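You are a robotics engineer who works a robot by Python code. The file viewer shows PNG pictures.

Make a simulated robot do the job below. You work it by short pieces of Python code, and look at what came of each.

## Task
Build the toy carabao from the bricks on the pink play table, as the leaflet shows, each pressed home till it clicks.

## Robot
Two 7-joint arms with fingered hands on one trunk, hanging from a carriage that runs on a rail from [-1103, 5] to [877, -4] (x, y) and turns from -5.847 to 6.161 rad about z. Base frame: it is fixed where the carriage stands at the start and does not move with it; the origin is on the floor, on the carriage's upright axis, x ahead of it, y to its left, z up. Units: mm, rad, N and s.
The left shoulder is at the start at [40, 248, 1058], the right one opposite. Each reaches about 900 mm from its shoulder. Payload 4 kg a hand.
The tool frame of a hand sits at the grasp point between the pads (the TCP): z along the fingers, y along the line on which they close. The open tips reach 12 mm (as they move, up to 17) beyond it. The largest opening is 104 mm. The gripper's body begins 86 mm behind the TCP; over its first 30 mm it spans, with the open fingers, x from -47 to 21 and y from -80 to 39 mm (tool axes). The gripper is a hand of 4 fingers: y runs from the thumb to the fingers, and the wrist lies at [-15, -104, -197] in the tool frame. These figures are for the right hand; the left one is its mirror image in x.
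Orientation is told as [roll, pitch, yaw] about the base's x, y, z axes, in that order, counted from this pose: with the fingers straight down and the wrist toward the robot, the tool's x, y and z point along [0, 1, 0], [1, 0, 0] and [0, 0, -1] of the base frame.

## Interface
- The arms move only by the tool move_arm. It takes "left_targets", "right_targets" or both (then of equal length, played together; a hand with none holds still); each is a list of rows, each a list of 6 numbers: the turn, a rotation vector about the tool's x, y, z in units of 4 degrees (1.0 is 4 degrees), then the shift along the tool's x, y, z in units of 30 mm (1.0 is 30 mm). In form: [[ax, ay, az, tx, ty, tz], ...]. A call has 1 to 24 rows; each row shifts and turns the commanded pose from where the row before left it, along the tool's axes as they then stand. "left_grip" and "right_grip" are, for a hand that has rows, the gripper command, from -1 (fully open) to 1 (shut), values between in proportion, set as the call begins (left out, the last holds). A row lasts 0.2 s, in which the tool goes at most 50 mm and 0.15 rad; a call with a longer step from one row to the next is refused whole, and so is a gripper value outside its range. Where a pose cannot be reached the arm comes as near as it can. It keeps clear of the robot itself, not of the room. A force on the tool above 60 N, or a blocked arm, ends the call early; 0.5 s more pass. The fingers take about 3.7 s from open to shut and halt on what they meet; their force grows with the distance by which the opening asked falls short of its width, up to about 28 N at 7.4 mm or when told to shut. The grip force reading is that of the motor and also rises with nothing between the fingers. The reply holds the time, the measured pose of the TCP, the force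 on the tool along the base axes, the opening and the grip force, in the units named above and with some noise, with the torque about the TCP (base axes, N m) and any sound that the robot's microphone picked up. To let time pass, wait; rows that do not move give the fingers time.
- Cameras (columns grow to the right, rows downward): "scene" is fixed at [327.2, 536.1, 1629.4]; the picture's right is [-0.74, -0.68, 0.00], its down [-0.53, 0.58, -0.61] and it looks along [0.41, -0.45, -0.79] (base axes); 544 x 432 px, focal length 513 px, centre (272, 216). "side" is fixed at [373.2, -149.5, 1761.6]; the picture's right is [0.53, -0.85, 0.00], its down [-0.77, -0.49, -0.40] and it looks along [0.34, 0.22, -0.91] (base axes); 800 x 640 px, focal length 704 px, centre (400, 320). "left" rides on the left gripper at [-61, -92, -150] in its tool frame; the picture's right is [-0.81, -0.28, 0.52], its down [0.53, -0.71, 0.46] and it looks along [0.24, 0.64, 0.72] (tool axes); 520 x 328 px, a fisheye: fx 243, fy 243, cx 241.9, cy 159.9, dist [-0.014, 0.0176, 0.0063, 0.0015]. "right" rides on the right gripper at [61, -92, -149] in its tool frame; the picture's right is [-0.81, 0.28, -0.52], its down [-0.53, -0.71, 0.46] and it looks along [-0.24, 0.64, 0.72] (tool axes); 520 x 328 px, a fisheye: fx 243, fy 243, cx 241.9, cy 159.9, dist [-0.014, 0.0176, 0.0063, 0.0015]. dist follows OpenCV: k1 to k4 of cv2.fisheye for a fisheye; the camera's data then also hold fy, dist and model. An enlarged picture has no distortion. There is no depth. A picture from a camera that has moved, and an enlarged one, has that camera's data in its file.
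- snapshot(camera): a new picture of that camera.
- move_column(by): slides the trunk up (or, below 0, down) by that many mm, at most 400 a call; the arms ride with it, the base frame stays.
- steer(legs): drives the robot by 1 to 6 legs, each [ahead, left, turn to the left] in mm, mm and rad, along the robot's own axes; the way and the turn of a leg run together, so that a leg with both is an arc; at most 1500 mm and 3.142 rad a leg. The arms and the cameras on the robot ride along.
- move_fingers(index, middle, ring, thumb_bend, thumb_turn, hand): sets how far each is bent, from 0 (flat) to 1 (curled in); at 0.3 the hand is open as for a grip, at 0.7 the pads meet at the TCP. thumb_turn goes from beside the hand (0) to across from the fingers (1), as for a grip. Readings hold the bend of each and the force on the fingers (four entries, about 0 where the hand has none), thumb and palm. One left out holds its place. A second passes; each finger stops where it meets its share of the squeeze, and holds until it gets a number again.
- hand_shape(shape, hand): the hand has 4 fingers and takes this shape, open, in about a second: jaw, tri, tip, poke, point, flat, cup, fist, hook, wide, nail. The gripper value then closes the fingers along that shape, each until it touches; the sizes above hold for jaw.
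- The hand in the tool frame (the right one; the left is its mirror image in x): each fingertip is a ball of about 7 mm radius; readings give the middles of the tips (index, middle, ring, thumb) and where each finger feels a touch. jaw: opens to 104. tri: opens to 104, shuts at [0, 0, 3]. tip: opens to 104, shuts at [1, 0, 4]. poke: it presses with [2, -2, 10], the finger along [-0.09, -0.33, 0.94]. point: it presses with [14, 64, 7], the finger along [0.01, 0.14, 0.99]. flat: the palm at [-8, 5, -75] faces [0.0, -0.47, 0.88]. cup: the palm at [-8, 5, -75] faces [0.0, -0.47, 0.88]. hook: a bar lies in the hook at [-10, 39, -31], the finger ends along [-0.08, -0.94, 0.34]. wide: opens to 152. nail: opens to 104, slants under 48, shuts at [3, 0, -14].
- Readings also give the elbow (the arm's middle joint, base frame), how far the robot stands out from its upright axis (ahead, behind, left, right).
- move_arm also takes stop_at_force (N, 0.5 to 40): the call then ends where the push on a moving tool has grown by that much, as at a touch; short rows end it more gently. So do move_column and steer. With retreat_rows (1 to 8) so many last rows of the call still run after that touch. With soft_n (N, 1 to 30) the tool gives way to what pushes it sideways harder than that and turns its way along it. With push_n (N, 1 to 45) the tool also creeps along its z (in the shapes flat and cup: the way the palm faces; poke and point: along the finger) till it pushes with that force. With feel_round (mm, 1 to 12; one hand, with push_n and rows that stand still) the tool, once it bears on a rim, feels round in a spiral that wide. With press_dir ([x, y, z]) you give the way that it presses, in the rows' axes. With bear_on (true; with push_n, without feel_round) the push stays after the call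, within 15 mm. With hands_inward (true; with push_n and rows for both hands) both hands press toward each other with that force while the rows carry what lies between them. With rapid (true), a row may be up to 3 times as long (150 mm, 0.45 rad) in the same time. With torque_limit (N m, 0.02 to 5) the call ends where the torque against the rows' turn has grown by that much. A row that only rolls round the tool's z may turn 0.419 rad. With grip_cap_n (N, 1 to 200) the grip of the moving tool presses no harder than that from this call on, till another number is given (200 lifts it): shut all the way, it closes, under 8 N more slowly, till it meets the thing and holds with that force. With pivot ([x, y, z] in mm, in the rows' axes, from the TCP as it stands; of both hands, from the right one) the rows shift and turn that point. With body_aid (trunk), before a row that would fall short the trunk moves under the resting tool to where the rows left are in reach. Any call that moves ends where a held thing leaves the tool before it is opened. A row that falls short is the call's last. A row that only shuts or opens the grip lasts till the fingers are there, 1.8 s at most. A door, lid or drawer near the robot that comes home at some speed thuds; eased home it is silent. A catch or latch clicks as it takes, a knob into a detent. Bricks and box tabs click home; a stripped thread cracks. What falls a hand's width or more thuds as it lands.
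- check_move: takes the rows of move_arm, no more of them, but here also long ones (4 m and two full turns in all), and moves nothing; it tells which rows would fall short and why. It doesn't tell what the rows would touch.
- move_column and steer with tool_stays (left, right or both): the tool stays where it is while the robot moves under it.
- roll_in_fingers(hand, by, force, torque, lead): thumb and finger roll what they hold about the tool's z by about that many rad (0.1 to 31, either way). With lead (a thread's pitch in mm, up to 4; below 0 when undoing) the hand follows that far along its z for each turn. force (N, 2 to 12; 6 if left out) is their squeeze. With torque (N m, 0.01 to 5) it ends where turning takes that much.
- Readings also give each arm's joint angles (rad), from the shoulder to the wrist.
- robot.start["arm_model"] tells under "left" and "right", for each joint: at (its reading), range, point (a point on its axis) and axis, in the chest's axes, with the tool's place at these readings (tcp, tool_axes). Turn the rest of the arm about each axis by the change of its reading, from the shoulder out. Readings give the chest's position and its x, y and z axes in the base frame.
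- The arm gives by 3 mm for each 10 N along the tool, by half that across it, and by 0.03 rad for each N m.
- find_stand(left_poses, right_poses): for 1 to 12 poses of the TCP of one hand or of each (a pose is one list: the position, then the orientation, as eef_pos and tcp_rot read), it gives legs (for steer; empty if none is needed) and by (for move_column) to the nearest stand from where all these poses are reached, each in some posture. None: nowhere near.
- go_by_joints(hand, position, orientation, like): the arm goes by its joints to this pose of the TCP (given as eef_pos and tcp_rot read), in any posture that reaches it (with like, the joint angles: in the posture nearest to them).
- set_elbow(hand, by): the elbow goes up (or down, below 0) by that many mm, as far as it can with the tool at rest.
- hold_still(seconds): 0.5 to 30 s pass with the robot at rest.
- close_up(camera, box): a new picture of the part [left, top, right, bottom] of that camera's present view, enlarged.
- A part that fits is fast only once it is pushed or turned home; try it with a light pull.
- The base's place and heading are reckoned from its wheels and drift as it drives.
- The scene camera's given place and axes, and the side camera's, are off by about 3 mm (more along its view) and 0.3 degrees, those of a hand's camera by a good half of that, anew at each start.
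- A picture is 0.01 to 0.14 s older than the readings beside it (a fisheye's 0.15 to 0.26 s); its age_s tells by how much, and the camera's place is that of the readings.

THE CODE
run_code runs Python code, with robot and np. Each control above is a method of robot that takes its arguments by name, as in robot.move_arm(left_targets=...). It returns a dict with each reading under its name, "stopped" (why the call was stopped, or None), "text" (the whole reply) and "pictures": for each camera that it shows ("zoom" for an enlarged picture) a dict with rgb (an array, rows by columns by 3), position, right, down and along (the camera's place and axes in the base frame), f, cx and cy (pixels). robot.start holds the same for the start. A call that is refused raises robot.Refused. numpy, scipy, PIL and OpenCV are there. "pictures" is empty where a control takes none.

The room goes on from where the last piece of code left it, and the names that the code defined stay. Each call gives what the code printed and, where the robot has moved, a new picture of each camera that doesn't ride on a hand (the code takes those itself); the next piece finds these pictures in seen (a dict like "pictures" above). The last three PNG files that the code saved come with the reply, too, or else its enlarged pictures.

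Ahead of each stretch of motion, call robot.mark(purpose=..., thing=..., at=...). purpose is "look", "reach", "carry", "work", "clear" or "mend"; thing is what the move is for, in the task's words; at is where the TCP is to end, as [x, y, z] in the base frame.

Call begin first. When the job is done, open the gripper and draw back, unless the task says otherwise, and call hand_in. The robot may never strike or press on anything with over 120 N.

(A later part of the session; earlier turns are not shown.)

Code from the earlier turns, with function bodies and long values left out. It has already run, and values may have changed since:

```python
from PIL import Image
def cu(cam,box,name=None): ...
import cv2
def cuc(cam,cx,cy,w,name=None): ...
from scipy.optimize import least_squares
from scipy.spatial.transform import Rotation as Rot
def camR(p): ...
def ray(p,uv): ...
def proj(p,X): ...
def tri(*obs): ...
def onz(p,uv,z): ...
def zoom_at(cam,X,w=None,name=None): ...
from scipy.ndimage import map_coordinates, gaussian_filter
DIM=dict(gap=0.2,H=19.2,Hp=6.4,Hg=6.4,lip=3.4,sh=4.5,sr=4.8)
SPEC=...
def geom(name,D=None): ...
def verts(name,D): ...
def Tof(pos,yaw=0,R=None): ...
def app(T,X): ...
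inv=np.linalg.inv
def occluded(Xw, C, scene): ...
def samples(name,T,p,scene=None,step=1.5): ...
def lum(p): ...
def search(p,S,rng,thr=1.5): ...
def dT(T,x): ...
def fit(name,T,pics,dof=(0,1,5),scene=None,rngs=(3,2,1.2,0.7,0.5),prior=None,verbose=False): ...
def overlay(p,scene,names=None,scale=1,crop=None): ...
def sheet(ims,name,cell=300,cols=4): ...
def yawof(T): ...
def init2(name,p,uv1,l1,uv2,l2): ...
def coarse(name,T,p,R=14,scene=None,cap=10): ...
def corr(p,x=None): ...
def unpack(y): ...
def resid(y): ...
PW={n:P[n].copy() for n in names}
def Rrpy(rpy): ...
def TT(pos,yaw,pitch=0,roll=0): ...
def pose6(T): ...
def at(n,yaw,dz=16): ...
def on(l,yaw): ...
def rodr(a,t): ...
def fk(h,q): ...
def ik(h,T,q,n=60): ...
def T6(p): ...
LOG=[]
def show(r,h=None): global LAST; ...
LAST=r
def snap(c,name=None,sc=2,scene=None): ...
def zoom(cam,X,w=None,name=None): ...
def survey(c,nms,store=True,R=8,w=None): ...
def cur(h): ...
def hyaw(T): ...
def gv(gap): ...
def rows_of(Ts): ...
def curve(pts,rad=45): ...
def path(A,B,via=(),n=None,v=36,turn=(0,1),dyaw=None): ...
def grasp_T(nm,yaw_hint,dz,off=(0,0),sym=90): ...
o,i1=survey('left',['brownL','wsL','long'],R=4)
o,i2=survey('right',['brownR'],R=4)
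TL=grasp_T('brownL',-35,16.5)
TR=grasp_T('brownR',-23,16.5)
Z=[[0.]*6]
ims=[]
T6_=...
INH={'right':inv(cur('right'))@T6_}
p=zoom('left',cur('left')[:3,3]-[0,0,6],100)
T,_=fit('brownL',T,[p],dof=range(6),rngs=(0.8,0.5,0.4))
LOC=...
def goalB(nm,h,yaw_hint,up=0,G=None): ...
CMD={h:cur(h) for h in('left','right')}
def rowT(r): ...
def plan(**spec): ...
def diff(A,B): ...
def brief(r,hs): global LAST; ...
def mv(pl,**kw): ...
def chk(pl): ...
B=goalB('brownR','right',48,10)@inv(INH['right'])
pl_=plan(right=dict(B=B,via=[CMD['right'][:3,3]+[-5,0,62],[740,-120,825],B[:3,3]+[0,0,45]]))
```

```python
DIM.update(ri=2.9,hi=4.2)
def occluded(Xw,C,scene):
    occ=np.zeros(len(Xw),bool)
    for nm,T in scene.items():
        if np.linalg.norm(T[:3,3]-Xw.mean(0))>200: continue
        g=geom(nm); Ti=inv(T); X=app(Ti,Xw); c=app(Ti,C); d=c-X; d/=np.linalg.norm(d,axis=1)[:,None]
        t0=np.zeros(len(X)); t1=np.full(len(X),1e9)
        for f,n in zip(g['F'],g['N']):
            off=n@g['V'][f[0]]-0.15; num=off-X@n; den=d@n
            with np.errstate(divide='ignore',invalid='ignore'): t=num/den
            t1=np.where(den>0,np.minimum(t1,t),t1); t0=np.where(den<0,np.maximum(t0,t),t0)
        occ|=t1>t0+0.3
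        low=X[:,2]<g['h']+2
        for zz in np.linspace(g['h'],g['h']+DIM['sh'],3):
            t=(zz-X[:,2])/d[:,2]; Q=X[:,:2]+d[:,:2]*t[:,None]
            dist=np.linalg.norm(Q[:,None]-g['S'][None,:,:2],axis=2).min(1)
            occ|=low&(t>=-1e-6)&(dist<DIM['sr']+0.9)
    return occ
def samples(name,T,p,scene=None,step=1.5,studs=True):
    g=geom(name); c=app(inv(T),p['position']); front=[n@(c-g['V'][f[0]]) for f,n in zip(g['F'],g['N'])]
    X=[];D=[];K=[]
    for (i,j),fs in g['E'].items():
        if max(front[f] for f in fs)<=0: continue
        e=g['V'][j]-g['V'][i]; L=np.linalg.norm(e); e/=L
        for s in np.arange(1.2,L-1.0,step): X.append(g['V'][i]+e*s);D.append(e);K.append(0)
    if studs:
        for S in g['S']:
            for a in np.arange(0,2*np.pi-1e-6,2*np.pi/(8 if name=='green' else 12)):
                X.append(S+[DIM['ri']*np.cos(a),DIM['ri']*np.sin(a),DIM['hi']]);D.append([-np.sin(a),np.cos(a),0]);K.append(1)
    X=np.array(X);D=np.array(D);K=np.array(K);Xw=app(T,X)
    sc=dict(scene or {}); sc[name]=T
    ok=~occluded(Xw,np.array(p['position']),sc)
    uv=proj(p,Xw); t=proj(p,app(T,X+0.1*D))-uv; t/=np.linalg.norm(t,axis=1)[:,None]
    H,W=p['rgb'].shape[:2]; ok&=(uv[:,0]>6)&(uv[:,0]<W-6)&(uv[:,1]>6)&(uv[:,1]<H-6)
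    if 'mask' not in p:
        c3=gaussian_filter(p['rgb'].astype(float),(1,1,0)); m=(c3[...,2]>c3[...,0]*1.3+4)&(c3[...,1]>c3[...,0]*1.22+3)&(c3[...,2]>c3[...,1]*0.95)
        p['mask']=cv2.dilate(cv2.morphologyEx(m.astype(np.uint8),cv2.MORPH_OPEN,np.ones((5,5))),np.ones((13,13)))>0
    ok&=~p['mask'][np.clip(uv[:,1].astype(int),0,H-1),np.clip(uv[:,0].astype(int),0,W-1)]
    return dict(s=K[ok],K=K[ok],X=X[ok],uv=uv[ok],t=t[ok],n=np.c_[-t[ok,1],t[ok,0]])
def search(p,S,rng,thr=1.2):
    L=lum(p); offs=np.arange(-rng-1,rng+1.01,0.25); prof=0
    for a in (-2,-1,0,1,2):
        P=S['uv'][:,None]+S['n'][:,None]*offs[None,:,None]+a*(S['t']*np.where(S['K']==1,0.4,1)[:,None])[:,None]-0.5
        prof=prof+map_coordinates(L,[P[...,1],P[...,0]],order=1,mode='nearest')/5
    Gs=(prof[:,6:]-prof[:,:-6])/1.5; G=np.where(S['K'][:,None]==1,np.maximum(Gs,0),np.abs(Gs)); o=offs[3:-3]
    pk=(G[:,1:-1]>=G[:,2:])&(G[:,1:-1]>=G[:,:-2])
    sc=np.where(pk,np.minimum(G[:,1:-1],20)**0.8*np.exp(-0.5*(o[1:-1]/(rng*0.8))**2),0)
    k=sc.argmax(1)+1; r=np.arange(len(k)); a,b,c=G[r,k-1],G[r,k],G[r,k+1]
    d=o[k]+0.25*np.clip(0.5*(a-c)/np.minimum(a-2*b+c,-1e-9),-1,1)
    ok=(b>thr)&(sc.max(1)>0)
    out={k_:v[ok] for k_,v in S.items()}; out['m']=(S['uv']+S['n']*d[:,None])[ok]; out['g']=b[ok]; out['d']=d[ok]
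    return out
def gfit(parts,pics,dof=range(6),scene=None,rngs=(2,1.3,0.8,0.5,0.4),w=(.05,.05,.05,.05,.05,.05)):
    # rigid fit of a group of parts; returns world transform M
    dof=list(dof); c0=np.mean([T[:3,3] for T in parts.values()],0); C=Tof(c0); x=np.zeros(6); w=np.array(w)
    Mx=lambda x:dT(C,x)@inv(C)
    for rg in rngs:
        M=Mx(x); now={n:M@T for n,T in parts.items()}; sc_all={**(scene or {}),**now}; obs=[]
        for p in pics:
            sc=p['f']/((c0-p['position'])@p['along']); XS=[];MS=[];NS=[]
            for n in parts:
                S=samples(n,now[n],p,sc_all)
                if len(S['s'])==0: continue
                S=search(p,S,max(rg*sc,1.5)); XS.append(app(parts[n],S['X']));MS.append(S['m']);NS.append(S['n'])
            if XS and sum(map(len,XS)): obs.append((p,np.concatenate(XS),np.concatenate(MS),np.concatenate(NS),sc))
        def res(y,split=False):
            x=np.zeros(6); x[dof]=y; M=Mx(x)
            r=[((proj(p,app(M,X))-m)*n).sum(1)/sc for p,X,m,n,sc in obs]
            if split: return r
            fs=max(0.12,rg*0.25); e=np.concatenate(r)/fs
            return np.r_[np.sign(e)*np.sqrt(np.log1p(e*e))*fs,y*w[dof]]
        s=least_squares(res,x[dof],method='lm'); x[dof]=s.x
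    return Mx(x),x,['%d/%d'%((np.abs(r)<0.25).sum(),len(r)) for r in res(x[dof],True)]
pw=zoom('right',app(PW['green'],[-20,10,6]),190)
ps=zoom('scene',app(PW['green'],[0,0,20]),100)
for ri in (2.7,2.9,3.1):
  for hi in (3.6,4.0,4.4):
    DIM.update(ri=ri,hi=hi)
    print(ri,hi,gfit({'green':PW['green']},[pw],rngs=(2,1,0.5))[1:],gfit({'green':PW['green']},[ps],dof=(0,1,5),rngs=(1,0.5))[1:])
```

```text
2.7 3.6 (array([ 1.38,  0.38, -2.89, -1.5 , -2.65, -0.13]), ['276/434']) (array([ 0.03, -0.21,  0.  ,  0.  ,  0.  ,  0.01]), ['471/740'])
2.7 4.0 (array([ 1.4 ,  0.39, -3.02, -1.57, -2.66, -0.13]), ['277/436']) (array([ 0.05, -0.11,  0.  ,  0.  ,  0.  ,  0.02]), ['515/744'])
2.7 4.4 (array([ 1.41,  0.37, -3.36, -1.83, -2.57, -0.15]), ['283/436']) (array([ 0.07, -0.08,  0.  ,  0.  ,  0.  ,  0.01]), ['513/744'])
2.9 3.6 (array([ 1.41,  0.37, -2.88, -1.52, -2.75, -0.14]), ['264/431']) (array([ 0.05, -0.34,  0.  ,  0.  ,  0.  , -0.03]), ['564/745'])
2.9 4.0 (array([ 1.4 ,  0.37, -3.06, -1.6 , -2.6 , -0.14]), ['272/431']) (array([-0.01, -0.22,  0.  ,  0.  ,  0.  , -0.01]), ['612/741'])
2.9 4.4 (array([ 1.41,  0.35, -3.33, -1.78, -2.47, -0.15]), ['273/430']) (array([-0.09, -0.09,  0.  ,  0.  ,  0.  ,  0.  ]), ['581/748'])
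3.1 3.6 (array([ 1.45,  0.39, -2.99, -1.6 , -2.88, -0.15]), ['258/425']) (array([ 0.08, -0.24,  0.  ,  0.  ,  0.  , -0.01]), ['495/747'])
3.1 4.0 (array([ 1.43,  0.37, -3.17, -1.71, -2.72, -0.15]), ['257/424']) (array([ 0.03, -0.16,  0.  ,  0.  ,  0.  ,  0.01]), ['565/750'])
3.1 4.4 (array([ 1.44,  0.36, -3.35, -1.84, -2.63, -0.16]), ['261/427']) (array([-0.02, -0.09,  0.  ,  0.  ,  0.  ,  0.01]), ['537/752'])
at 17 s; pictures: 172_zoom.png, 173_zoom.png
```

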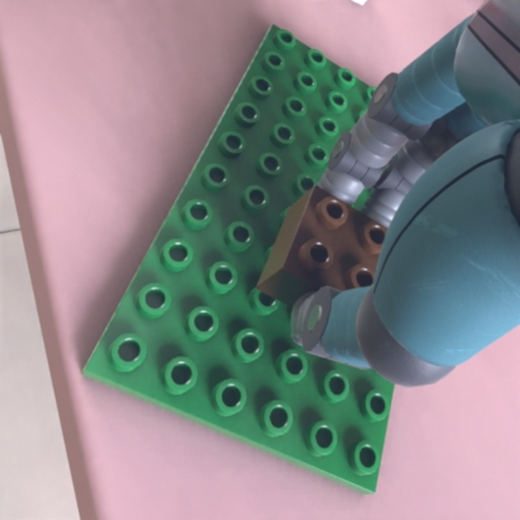

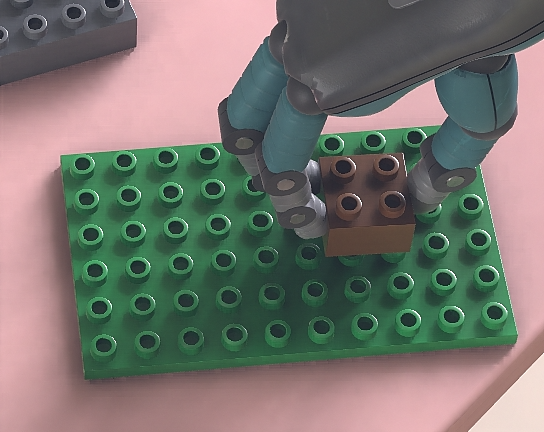

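```python
DIM.update(ri=2.93,hi=4.15)
print({k:v for k,v in pw.items() if k in('f','cx','cy','position')})
G0={'green':PW['green']}
M,x,i=gfit(G0,[pw],dof=(0,1,2,5),rngs=(3,2,1.5,1,0.5)); print(x,i)
M2,x,i=gfit({'green':M@PW['green']},[pw],rngs=(1,0.7,0.5)); print(x,i)
sheet([overlay(pw,G0,scale=2),overlay(pw,{'green':M2@M@PW['green']},scale=2)],'a.png',900,2)
```

```text
{'position': array([533.29,  15.42, 918.82]), 'f': 579.9, 'cx': 343.6, 'cy': 143.7}
[-0.29 -1.1  -1.8   0.    0.    0.14] ['270/463']
[ 0.78  0.3  -0.79 -0.47 -1.71  0.05] ['304/465']
at 17 s; pictures: a.png
```

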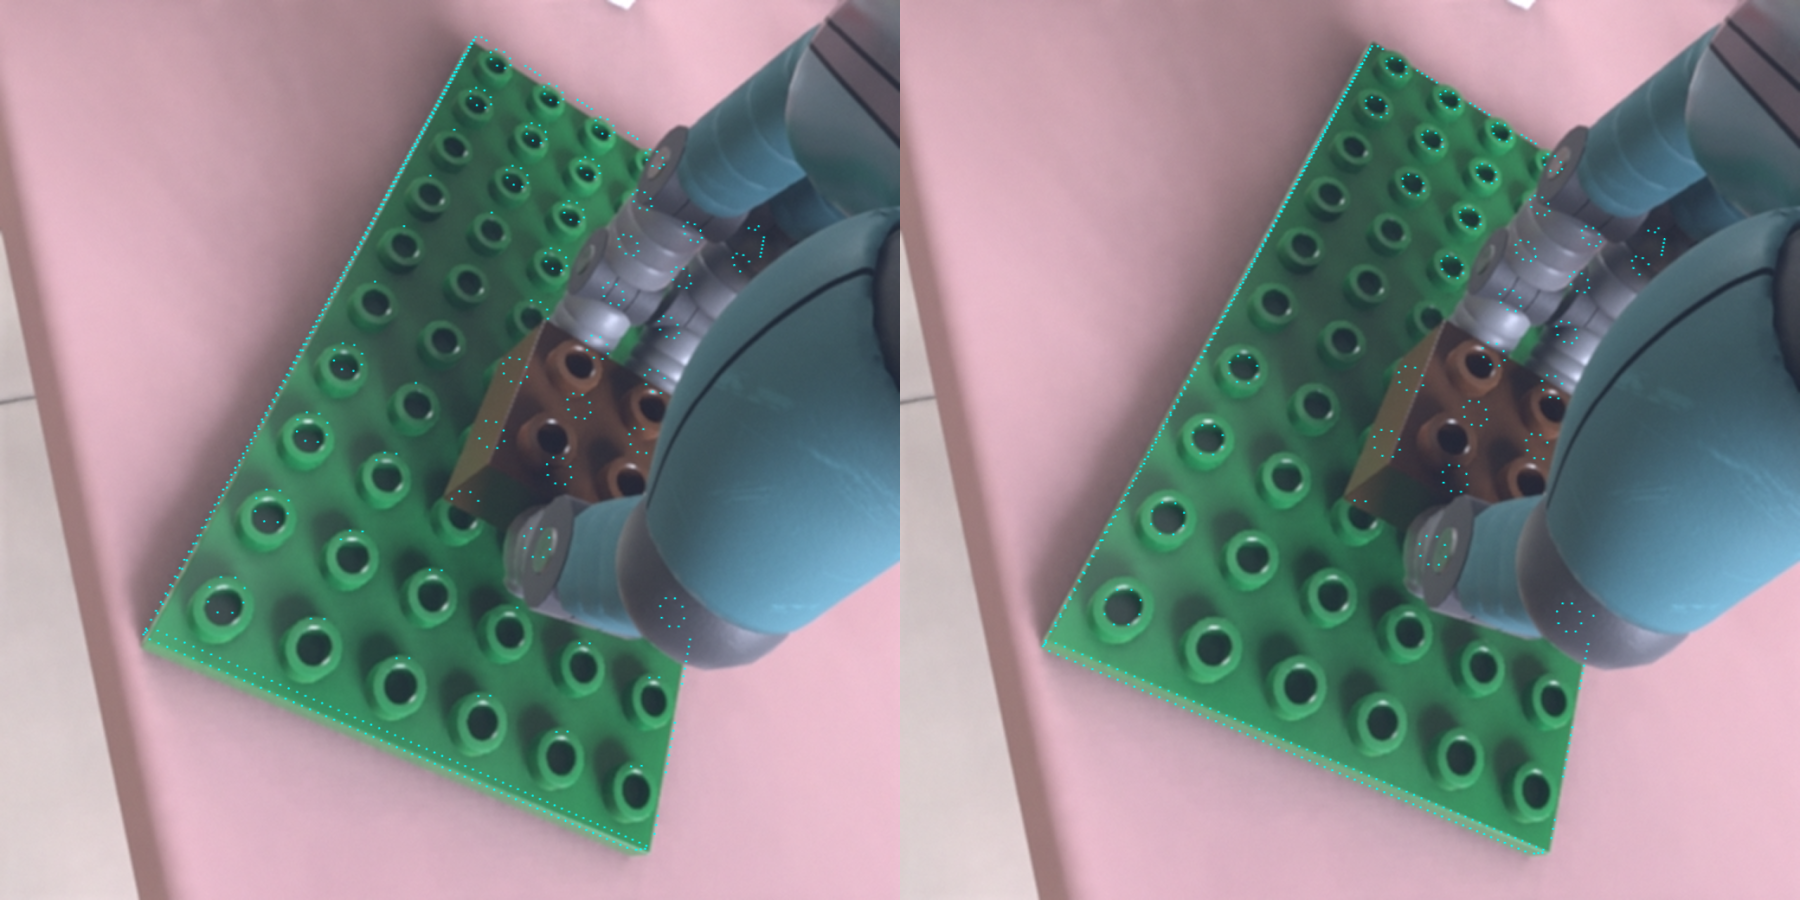

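```python
Image.fromarray((pw['mask']*255).astype(np.uint8)).save('b.png')
def addmask(p):
    c3=gaussian_filter(p['rgb'].astype(float),(1,1,0)); m=(c3[...,2]>c3[...,0]*1.3+4)&(c3[...,1]>c3[...,0]*1.22+3)&(c3[...,2]>c3[...,1]*0.97)&(c3[...,1]>55)
    p['mask']=cv2.dilate(cv2.morphologyEx(m.astype(np.uint8),cv2.MORPH_OPEN,np.ones((11,11))),np.ones((13,13)))>0
    return p
def zoom(cam,X,w=None,name=None): return addmask(corr(zoom_at(cam,X,w,name)))
pw=zoom('right',app(PW['green'],[-20,10,6]),190); print(pw['age_s'],pw['position'])
Bh=cur('right')@INH['right']
M,x,i=gfit(G0,[pw],dof=(0,1,2,5),rngs=(3,2,1.5,1,0.5),scene={'brownR':Bh}); print(x,i)
M2,x,i=gfit({'green':M@PW['green']},[pw],rngs=(1,0.7,0.5),scene={'brownR':Bh}); print(x,i)
pb=zoom('right',cur('right')[:3,3]-[0,0,6],100)
Mb,x,i=gfit({'brownR':Bh},[pb]); print('inhand',x,i)
Ms,x,i=gfit({'brownR':Mb@Bh},[ps],dof=(0,1,5),rngs=(3,2,1,0.5)); print('scene',x,i)
sheet([overlay(pw,{'green':M2@M@PW['green'],'brownR':Mb@Bh},scale=2),overlay(ps,{'green':PW['green'],'brownR':Ms@Mb@Bh},scale=2)],'a.png',800,2)
```

```text
0.191 [533.29  15.42 918.82]
[-0.35 -1.09 -1.72  0.    0.    0.16] ['386/622']
[ 0.22  0.04 -0.11 -0.18 -0.43  0.01] ['383/617']
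inhand [-1.47 -2.7   2.89 -6.91 -0.51 -3.17] ['44/53']
scene [ 1.33 -0.44  0.    0.    0.    0.83] ['99/153']
at 17 s; pictures: b.png, a.png
```

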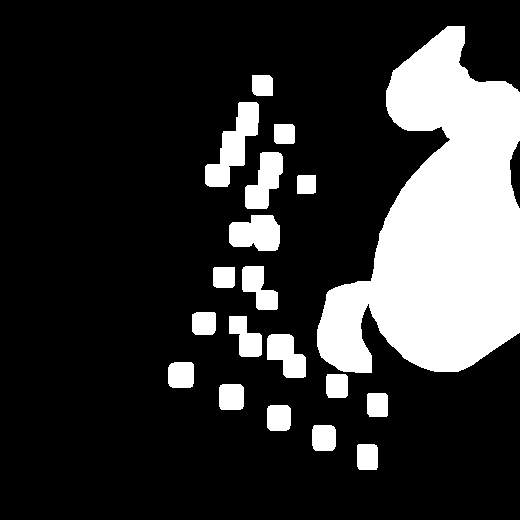

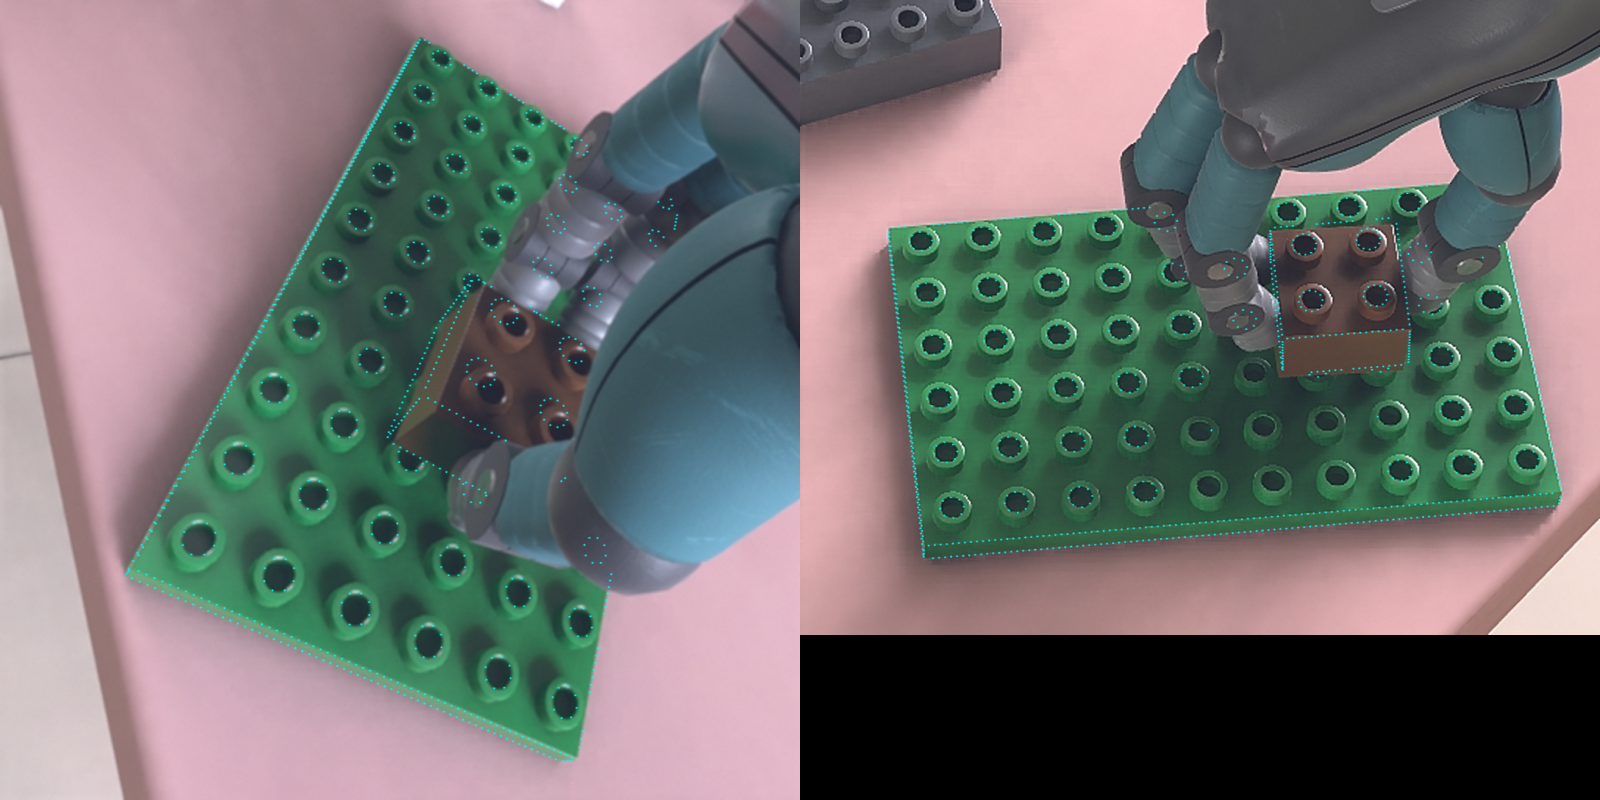

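```python
def chans(p):
    if 'C' not in p:
        y=cv2.cvtColor(p['rgb'],cv2.COLOR_RGB2YCrCb).astype(float); p['C']=[gaussian_filter(y[...,0],0.6),1.3*gaussian_filter(y[...,1],0.6),1.3*gaussian_filter(y[...,2],0.6)]
    return p['C']
def search(p,S,rng,thr=1.0):
    offs=np.arange(-rng-1,rng+1.01,0.25); Gc=[]
    for L in chans(p):
        prof=0
        for a in (-2,0,2):
            P=S['uv'][:,None]+S['n'][:,None]*offs[None,:,None]+a*(S['t']*np.where(S['K']==1,0.4,1)[:,None])[:,None]-0.5
            prof=prof+map_coordinates(L,[P[...,1],P[...,0]],order=1,mode='nearest')/3
        Gc.append((prof[:,6:]-prof[:,:-6])/1.5)
    G=np.where(S['K'][:,None]==1,np.maximum(Gc[0],0),np.sqrt(sum(g*g for g in Gc))); o=offs[3:-3]
    pk=(G[:,1:-1]>=G[:,2:])&(G[:,1:-1]>=G[:,:-2])
    sc=np.where(pk,np.minimum(G[:,1:-1],20)**0.8*np.exp(-0.5*(o[1:-1]/(rng*0.8))**2),0)
    k=sc.argmax(1)+1; r=np.arange(len(k)); a,b,c=G[r,k-1],G[r,k],G[r,k+1]
    d=o[k]+0.25*np.clip(0.5*(a-c)/np.minimum(a-2*b+c,-1e-9),-1,1)
    ok=(b>thr)&(sc.max(1)>0)
    out={k_:v[ok] for k_,v in S.items()}; out['m']=(S['uv']+S['n']*d[:,None])[ok]; out['g']=b[ok]; out['d']=d[ok]
    return out
Bc=coarse('brownR',Bh,pb,4,cap=6); print(diff(Bc,Bh))
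Mb,x,i=gfit({'brownR':Bc},[pb],rngs=(1.2,0.8,0.5,0.4),w=(.1,.1,.1,.2,.2,.2)); print('inhand',x,i)
sheet([overlay(pb,{'brownR':Bh},scale=2),overlay(pb,{'brownR':Mb@Bc},scale=2)],'a.png',700,2)
print(pb['mask'].mean())
```

```text
[ 1.29 -2.3   0.    0.    0.    0.  ]
inhand [-0.08 -0.04  0.31  0.83 -0.66 -0.75] ['141/143']
0.2591457100591716
at 17 s; pictures: a.png
```

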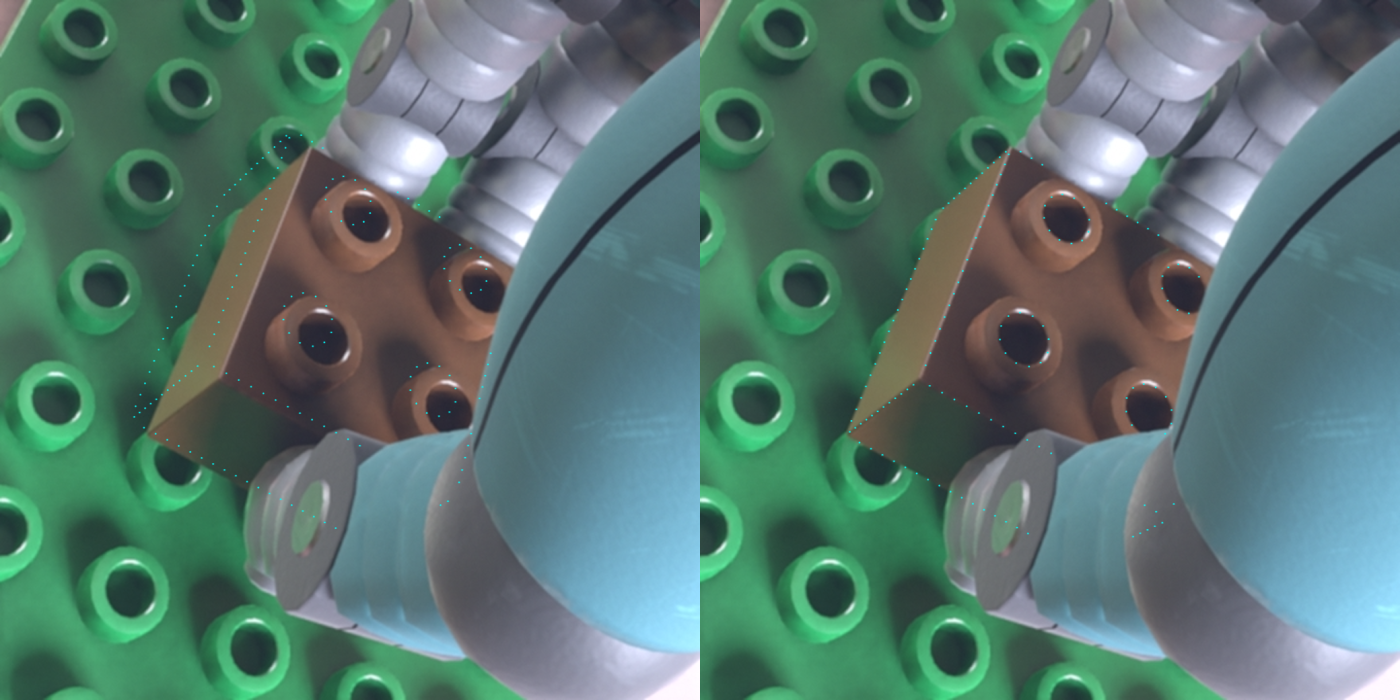

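```python
BUILT=['green']
def model(): return {n:PW[n] for n in BUILT}
def movecam(p,M):
    q=dict(p); q['position']=app(M,p['position'])
    for k in('right','down','along'): q[k]=M[:3,:3]@p[k]
    return q
def gcoarse(parts,p,R=4,scene=None,cap=6):
    al={**(scene or {}),**parts}; SS=[samples(n,T,p,al) for n,T in parts.items()]; S={k:np.concatenate([s[k] for s in SS]) for k in SS[0]}
    c=np.mean([app(T,[0,0,geom(n)['h']]) for n,T in parts.items()],0)
    sc=p['f']/((c-p['position'])@p['along']); r=int(R*sc); st=max(1,int(sc/4))
    du,dv=np.meshgrid(np.arange(-r,r+1,st),np.arange(-r,r+1,st)); du=du.ravel();dv=dv.ravel(); H,W=p['rgb'].shape[:2]
    U=np.clip((S['uv'][None,:,0]+du[:,None]).astype(int),0,W-1);V=np.clip((S['uv'][None,:,1]+dv[:,None]).astype(int),0,H-1)
    gn=0;gt=0
    for L in chans(p):
        gy_,gx_=np.gradient(gaussian_filter(L,1.0)); gn=gn+(gx_[V,U]*S['n'][:,0]+gy_[V,U]*S['n'][:,1])**2; gt=gt+(gx_[V,U]*S['t'][:,0]+gy_[V,U]*S['t'][:,1])**2
    k=np.clip(np.sqrt(gn)-np.sqrt(gt),0,cap).mean(1).argmax()
    return Tof(onz(p,proj(p,c)[0]+[du[k],dv[k]],c[2])-c)
def inhand(h,nm,B=None,R=4,w=None,wr=.2):
    B=cur(h)@INH[h] if B is None else B
    pb=zoom(h,app(B,[0,0,geom(nm)['h']*0.6]),w or (190 if SPEC[nm][0]>3 else 110))
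    B=gcoarse({nm:B},pb,R)@B
    M,x,i=gfit({nm:B},[pb],rngs=(1.5,1.0,0.8,0.5,0.4),w=(.1,.1,.1,wr,wr,wr)); B=M@B
    INH[h]=inv(cur(h))@B
    print('in hand',INH[h][:3,3],'tilt',Rot.from_matrix(B[:3,:3]).as_euler('ZYX',degrees=True)[::-1],i)
    return B,pb
def measure(h,nm,fixed=('scene',),name='a.png',R=4):
    B,pb=inhand(h,nm,R=R)
    pw=zoom(h,app(PW['green'],np.array(LOC[nm][0])*[0.7,0.7,0.6]),180)
    Md=model(); M=gcoarse(Md,pw,4,{nm:B})
    M1,x,i=gfit({n:M@T for n,T in Md.items()},[pw],rngs=(2,1.5,1,0.7,0.5),scene={nm:B},w=(.05,.05,.05,1.5,1.5,.05)); M=M1@M
    print('model seen by hand cam off by',diff(M@PW['green'],PW['green']),i)
    Bw=inv(M)@B; goal=goalB(nm,h,hyaw(cur(h))); Gi=inv(PW['green'])
    print('brick - goal (model axes), hand cam:',diff(Gi@Bw,Gi@goal))
    ims=[overlay(pb,{nm:B},scale=2),overlay(pw,{**{n:M@T for n,T in Md.items()},nm:B},scale=2)]; pf=[]
    for c in fixed:
        p=zoom(c,app(PW['green'],np.array(LOC[nm][0])*[0.5,0.5,0.8]))
        Mc,x,i=gfit(Md,[p],dof=(0,1,5),rngs=(1.5,1,0.5),scene={nm:Bw}); p=movecam(p,inv(Mc))
        M2,x2,i2=gfit({nm:Bw},[p],dof=(0,1),rngs=(1.5,1,0.5),scene=Md); print(c,'model off',x[[0,1,5]],i,'brick off',x2[:2],i2); pf.append(p)
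    Bj=Bw
    if pf:
        M2,x,i=gfit({nm:Bw},[movecam(pb,inv(M))]+pf,rngs=(1,0.7,0.5),scene=Md,w=(.1,.1,.1,.2,.2,.2)); Bj=M2@Bw
        print('joint:',diff(Gi@Bj,Gi@goal),i); ims+=[overlay(p,{**Md,nm:Bj},scale=2) for p in pf]
    sheet(ims,name,600,3 if len(ims)==3 else 2)
    return Bw,Bj,goal
Bw,Bj,goal=measure('right','brownR')
```

```text
in hand [-0.32 -1.4  17.14] tilt [ -0.89  -0.12 137.04] ['133/144']
model seen by hand cam off by [-0.59 -0.85 -1.53  0.03  0.02  0.38] ['467/632']
brick - goal (model axes), hand cam: [ 4.09 -1.1  13.15  0.07 -0.89 -1.64]
scene model off [-0.06 -0.21 -0.01] ['715/756'] brick off [-1.64  0.85] ['169/190']
joint: [ 4.16 -1.09 13.18  0.13 -1.19 -1.52] ['133/145', '54/96']
at 17 s; pictures: a.png
```

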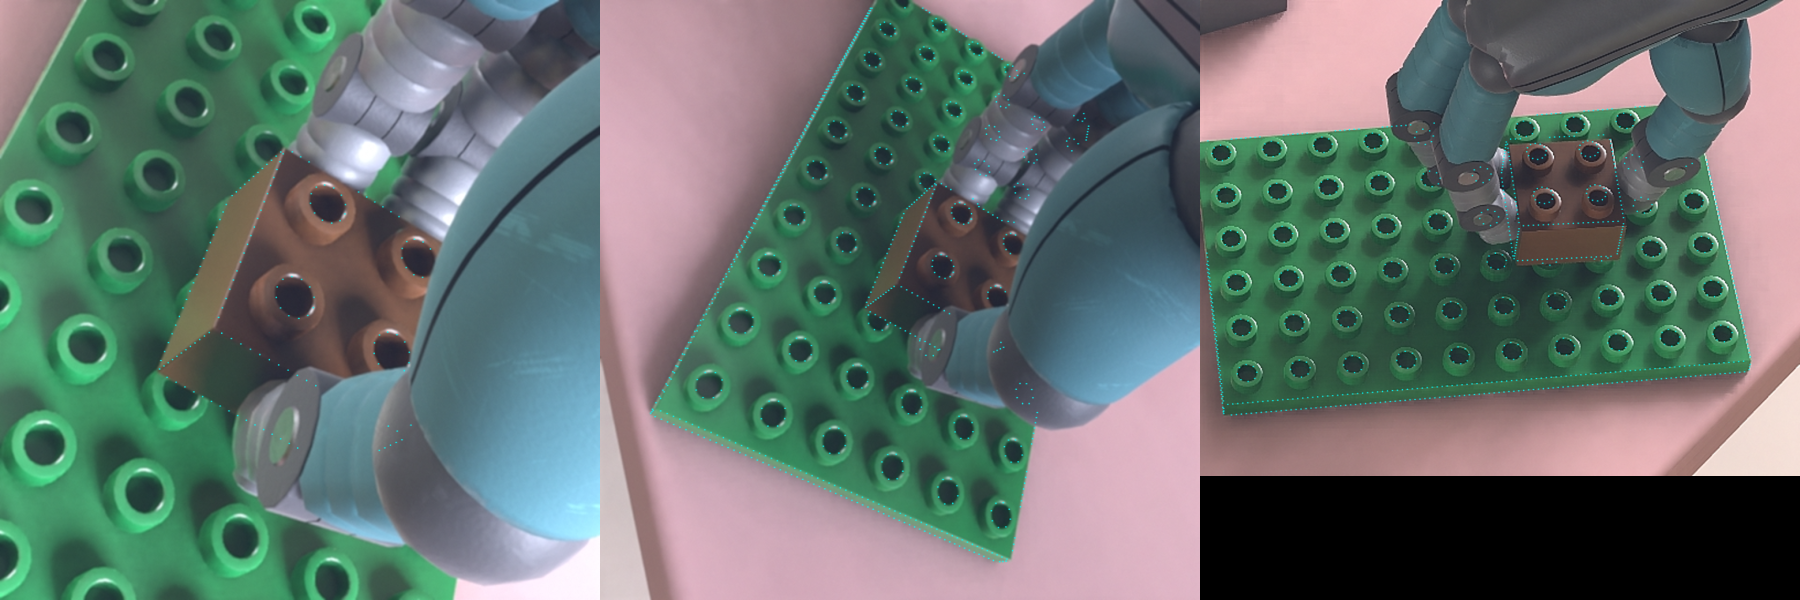

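```python
brief(robot.hold_still(seconds=0.5),['right'])
Bw,Bj,goal=measure('right','brownR')
p=robot.snapshot(camera='right')['pictures']['right']; print(app(inv(cur('right')),p['position']))
```

```text
t=17.1 right [641.8  46.4 774.1] rpy [ 1.  -1.3 46.8] F [-0.9, 0.4, -1.0] [-0.11, -0.08, 0.36] gap 23.8 grip 27.8 off cmd [ 2.1  3.6  1.7 -0.2  0.2 -0.5] touch [[8.4, 15.5, 4.4], [-10.2, 16.1, 3.1], None, [-0.8, -14.5, 2.7]]
in hand [-0.43 -1.32 17.22] tilt [ -1.04  -0.14 136.92] ['133/140']
model seen by hand cam off by [ 0.03 -0.94  0.87  0.    0.08 -0.14] ['456/631']
brick - goal (model axes), hand cam: [ 3.82 -1.15 11.05  0.07 -1.09 -1.23]
scene model off [-0.06 -0.21 -0.01] ['714/760'] brick off [-0.25 -0.41] ['169/186']
joint: [ 3.37 -1.01 11.6  -0.32 -0.81 -1.37] ['138/140', '173/188']
[  60.28  -93.91 -147.24]
at 17 s; pictures: scene, side, a.png
```

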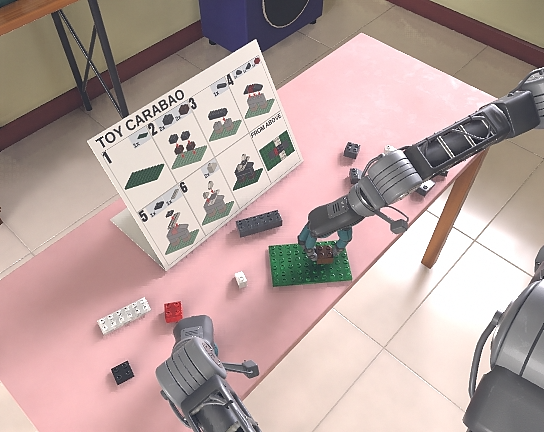

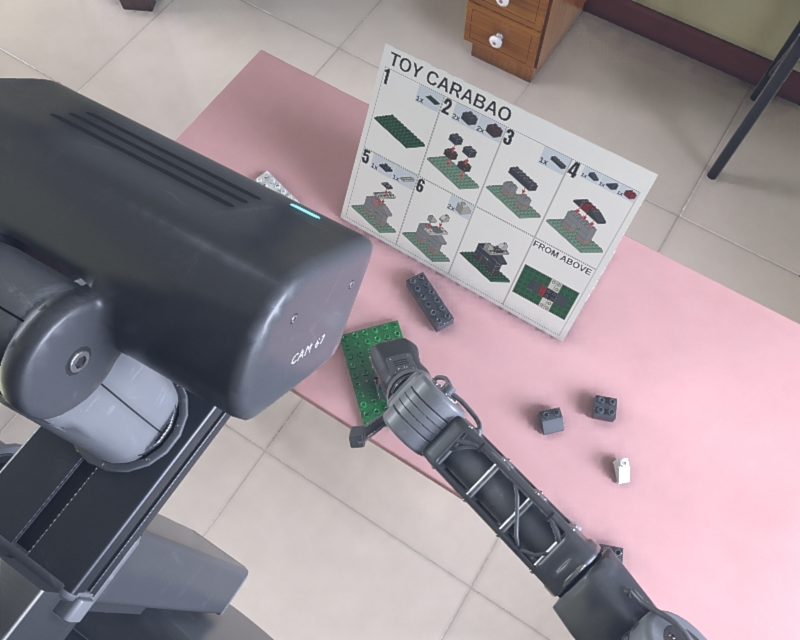

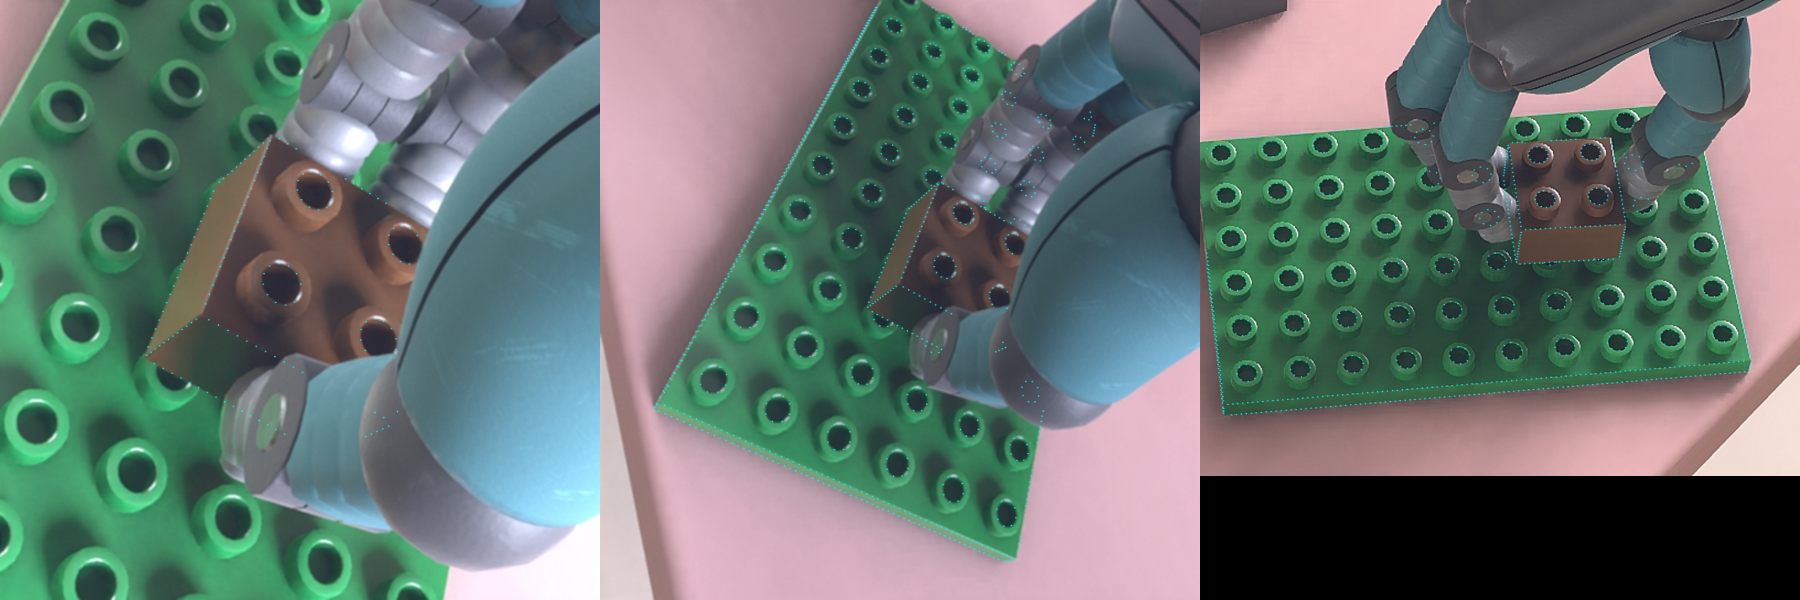

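```python
def settle(pl,k=2): return {a:b+Z*k for a,b in pl.items()}
def adjust(h,Bnow,goal,up,n=2,k=2,**kw):
    g=goal.copy(); g[2,3]+=up
    Bt=g@inv(Bnow)@CMD[h]
    return mv(settle(plan(**{h:dict(B=Bt,n=n)}),k),**kw)
adjust('right',Bj,goal,6)
Bw,Bj,goal=measure('right','brownR')
```

```text
t=17.9 right [637.1  43.9 766.1] rpy [ 1.8 -1.  48.5] F [0.1, 0.0, 0.1] [-0.34, 0.51, -0.2] gap 23.7 grip 28.1 off cmd [ 0.1  2.9 -0.8  0.5  0.1 -0.2] touch [[7.6, 17.0, 3.8], [-10.1, 16.5, 2.7], None, [-2.1, -15.2, 3.0]]
in hand [-0.13  1.88 15.31] tilt [ -0.71  -0.92 141.18] ['136/139']
model seen by hand cam off by [ 0.04  1.17  1.4   0.06 -0.02  0.08] ['415/597']
brick - goal (model axes), hand cam: [ 0.36 -0.16  4.56  0.91 -0.63  2.8 ]
scene model off [-0.06 -0.21 -0.01] ['704/750'] brick off [-0.38 -0.64] ['158/186']
joint: [-0.26  0.04  5.37  0.43 -0.44  2.74] ['122/143', '158/187']
at 18 s; pictures: scene, side, a.png
```

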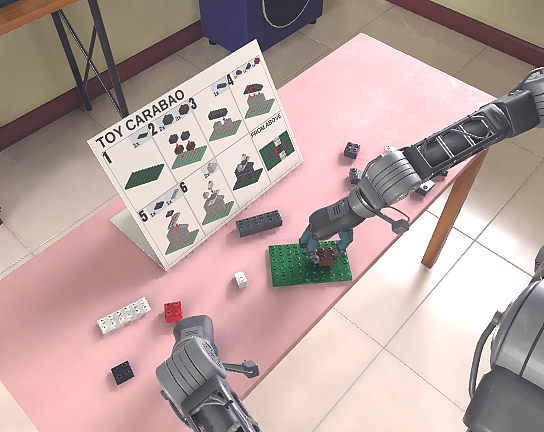

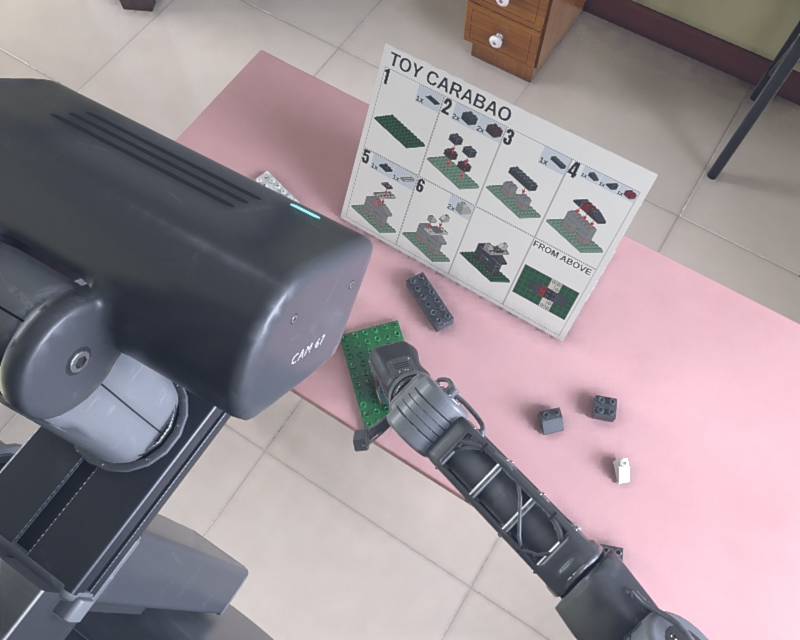

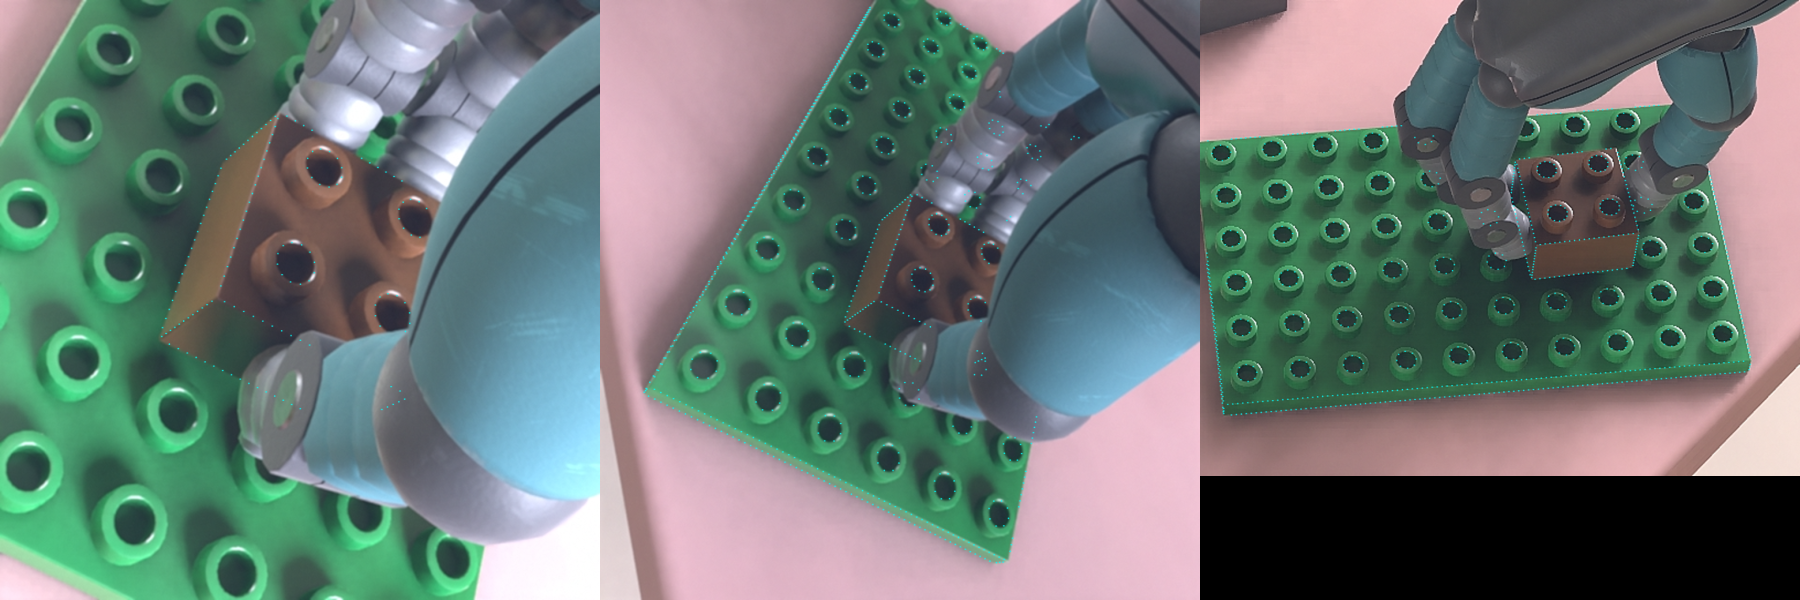

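```python
for r in LOG[-4:]: print(r['clock'],r['right_fingertips'],r['right_finger forces'],r['right_bend'],r['right_joint angles'],r['chest position'])
p=robot.snapshot(camera='right')['pictures']['right']; print(app(inv(cur('right')),p['position']))
for r in LOG[-7:]:
    for h in('right',):
        F=Tof(r['chest position'],R=np.array(r['chest axes']).T)@fk(h,r[h+'_joint angles'])[0]
        F2=Tof([221.8,-0.9,1227.5],-0.17)@fk(h,r[h+'_joint angles'])[0]
        E=Tof(r[h+'_eef_pos'],R=Rrpy(r[h+'_tcp_rot']))
        print(r['clock'],diff(F,E),diff(F2,E))
```

```text
12.7 [[8.6, 19.6, 4.0], [-9.3, 21.0, 3.2], [-25.4, -6.6, -60.5], [-0.5, -20.0, 3.0]] [15.3, 11.9, 0.0, 0.0, 27.1, 0.1] [0.6, 0.6, 0.98, 0.6, 1.0] [0.792, 0.456, -1.072, 1.215, 0.284, -1.129, 1.222] [223.5, -0.3, 1227.6]
16.6 [[8.2, 20.1, 4.1], [-9.8, 20.8, 3.0], [-24.9, -3.4, -65.0], [-0.7, -19.9, 3.1]] [13.9, 11.9, 0.0, 0.0, 25.7, 0.0] [0.6, 0.6, 1.0, 0.61, 1.0] [0.731, 0.497, -1.405, 1.841, 0.452, -0.927, 0.613] [223.4, -0.3, 1227.5]
17.1 [[8.2, 20.1, 4.1], [-10.8, 21.1, 2.6], [-24.9, -3.4, -65.0], [-0.7, -19.9, 3.1]] [13.7, 12.9, 0.1, 0.1, 26.7, 0.1] [0.6, 0.6, 1.0, 0.62, 1.0] [0.731, 0.497, -1.403, 1.841, 0.452, -0.929, 0.614] [223.5, -0.3, 1227.5]
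17.9 [[8.2, 20.1, 4.1], [-10.8, 21.1, 2.6], [-24.9, -3.4, -65.0], [-1.7, -19.9, 2.7]] [13.8, 13.4, 0.1, 0.1, 27.3, 0.1] [0.6, 0.6, 1.0, 0.62, 1.0] [0.735, 0.503, -1.415, 1.829, 0.487, -0.901, 0.578] [223.5, -0.4, 1227.5]
[  61.48  -90.49 -149.22]
6.8 [-0.79  1.1   0.35 -0.06  0.01  0.11] [-0.89  1.11  0.65 -0.06  0.01  0.11]
9.9 [ 0.31 -0.84  0.82  0.01 -0.05 -0.02] [-0.12 -0.71 -0.73  0.01 -0.06 -0.01]
11.0 [-0.19  1.92 -0.9  -0.05  0.05  0.01] [-1.88  1.2  -0.98 -0.05  0.05  0.01]
12.7 [-0.09  2.27 -0.98 -0.05  0.05  0.01] [-1.78  1.7  -1.08 -0.05  0.05  0.01]
16.6 [ 0.2  -0.44 -1.58 -0.05  0.09  0.07] [-1.36 -1.03 -1.54 -0.05  0.08  0.08]
17.1 [ 0.92 -0.67 -1.42  0.06 -0.03 -0.03] [-0.78 -1.26 -1.42  0.06 -0.03 -0.03]
17.9 [ 1.67  0.52  0.1  -0.22  0.04 -0.02] [-0.04  0.04  0.1  -0.22  0.04 -0.02]
at 18 s; pictures: none, as the robot has not moved
```

```python
robot.mark(purpose='work',thing='brown 2x2 brick, rear leg',at=(cur('right')[:3,3]-[0,0,5]).tolist())
g=goal.copy(); g[2,3]+=5; T1=g@inv(Bj)@CMD['right']
Ts=[CMD['right'],T1]+[Tof([0,0,-d])@T1 for d in(2,4,5.5)]
r=mv(settle({'right_targets':rows_of(Ts)}),stop_at_force=12)
Bw,Bj,goal=measure('right','brownR')
```

```text
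t=19.3 right [637.2  44.9 764.4] rpy [ 1.1 -0.6 45.8] F [0.3, -1.3, 5.9] [-0.68, -0.71, 5.51] gap 23.9 grip 27.7 off cmd [ 0.2  3.5  3.4  0.4 -0.1 -0.2] touch [[8.0, 16.3, 3.7], [-10.0, 16.6, 2.9], None, [-0.7, -15.6, 2.7]]
in hand [-1.49  0.92 15.7 ] tilt [ -0.35  -0.65 137.91] ['136/139']
model seen by hand cam off by [ 0.59 -0.04  1.52  0.04 -0.04 -0.36] ['430/589']
brick - goal (model axes), hand cam: [ 0.6  -0.16  2.29  0.65 -0.29 -0.03]
scene model off [-0.54  0.51 -0.2 ] ['690/742'] brick off [-0.27 -0.63] ['173/189']
joint: [ 0.06  0.04  3.12  0.32 -0.23 -0.18] ['135/141', '174/189']
at 19 s; pictures: scene, side, a.png
```

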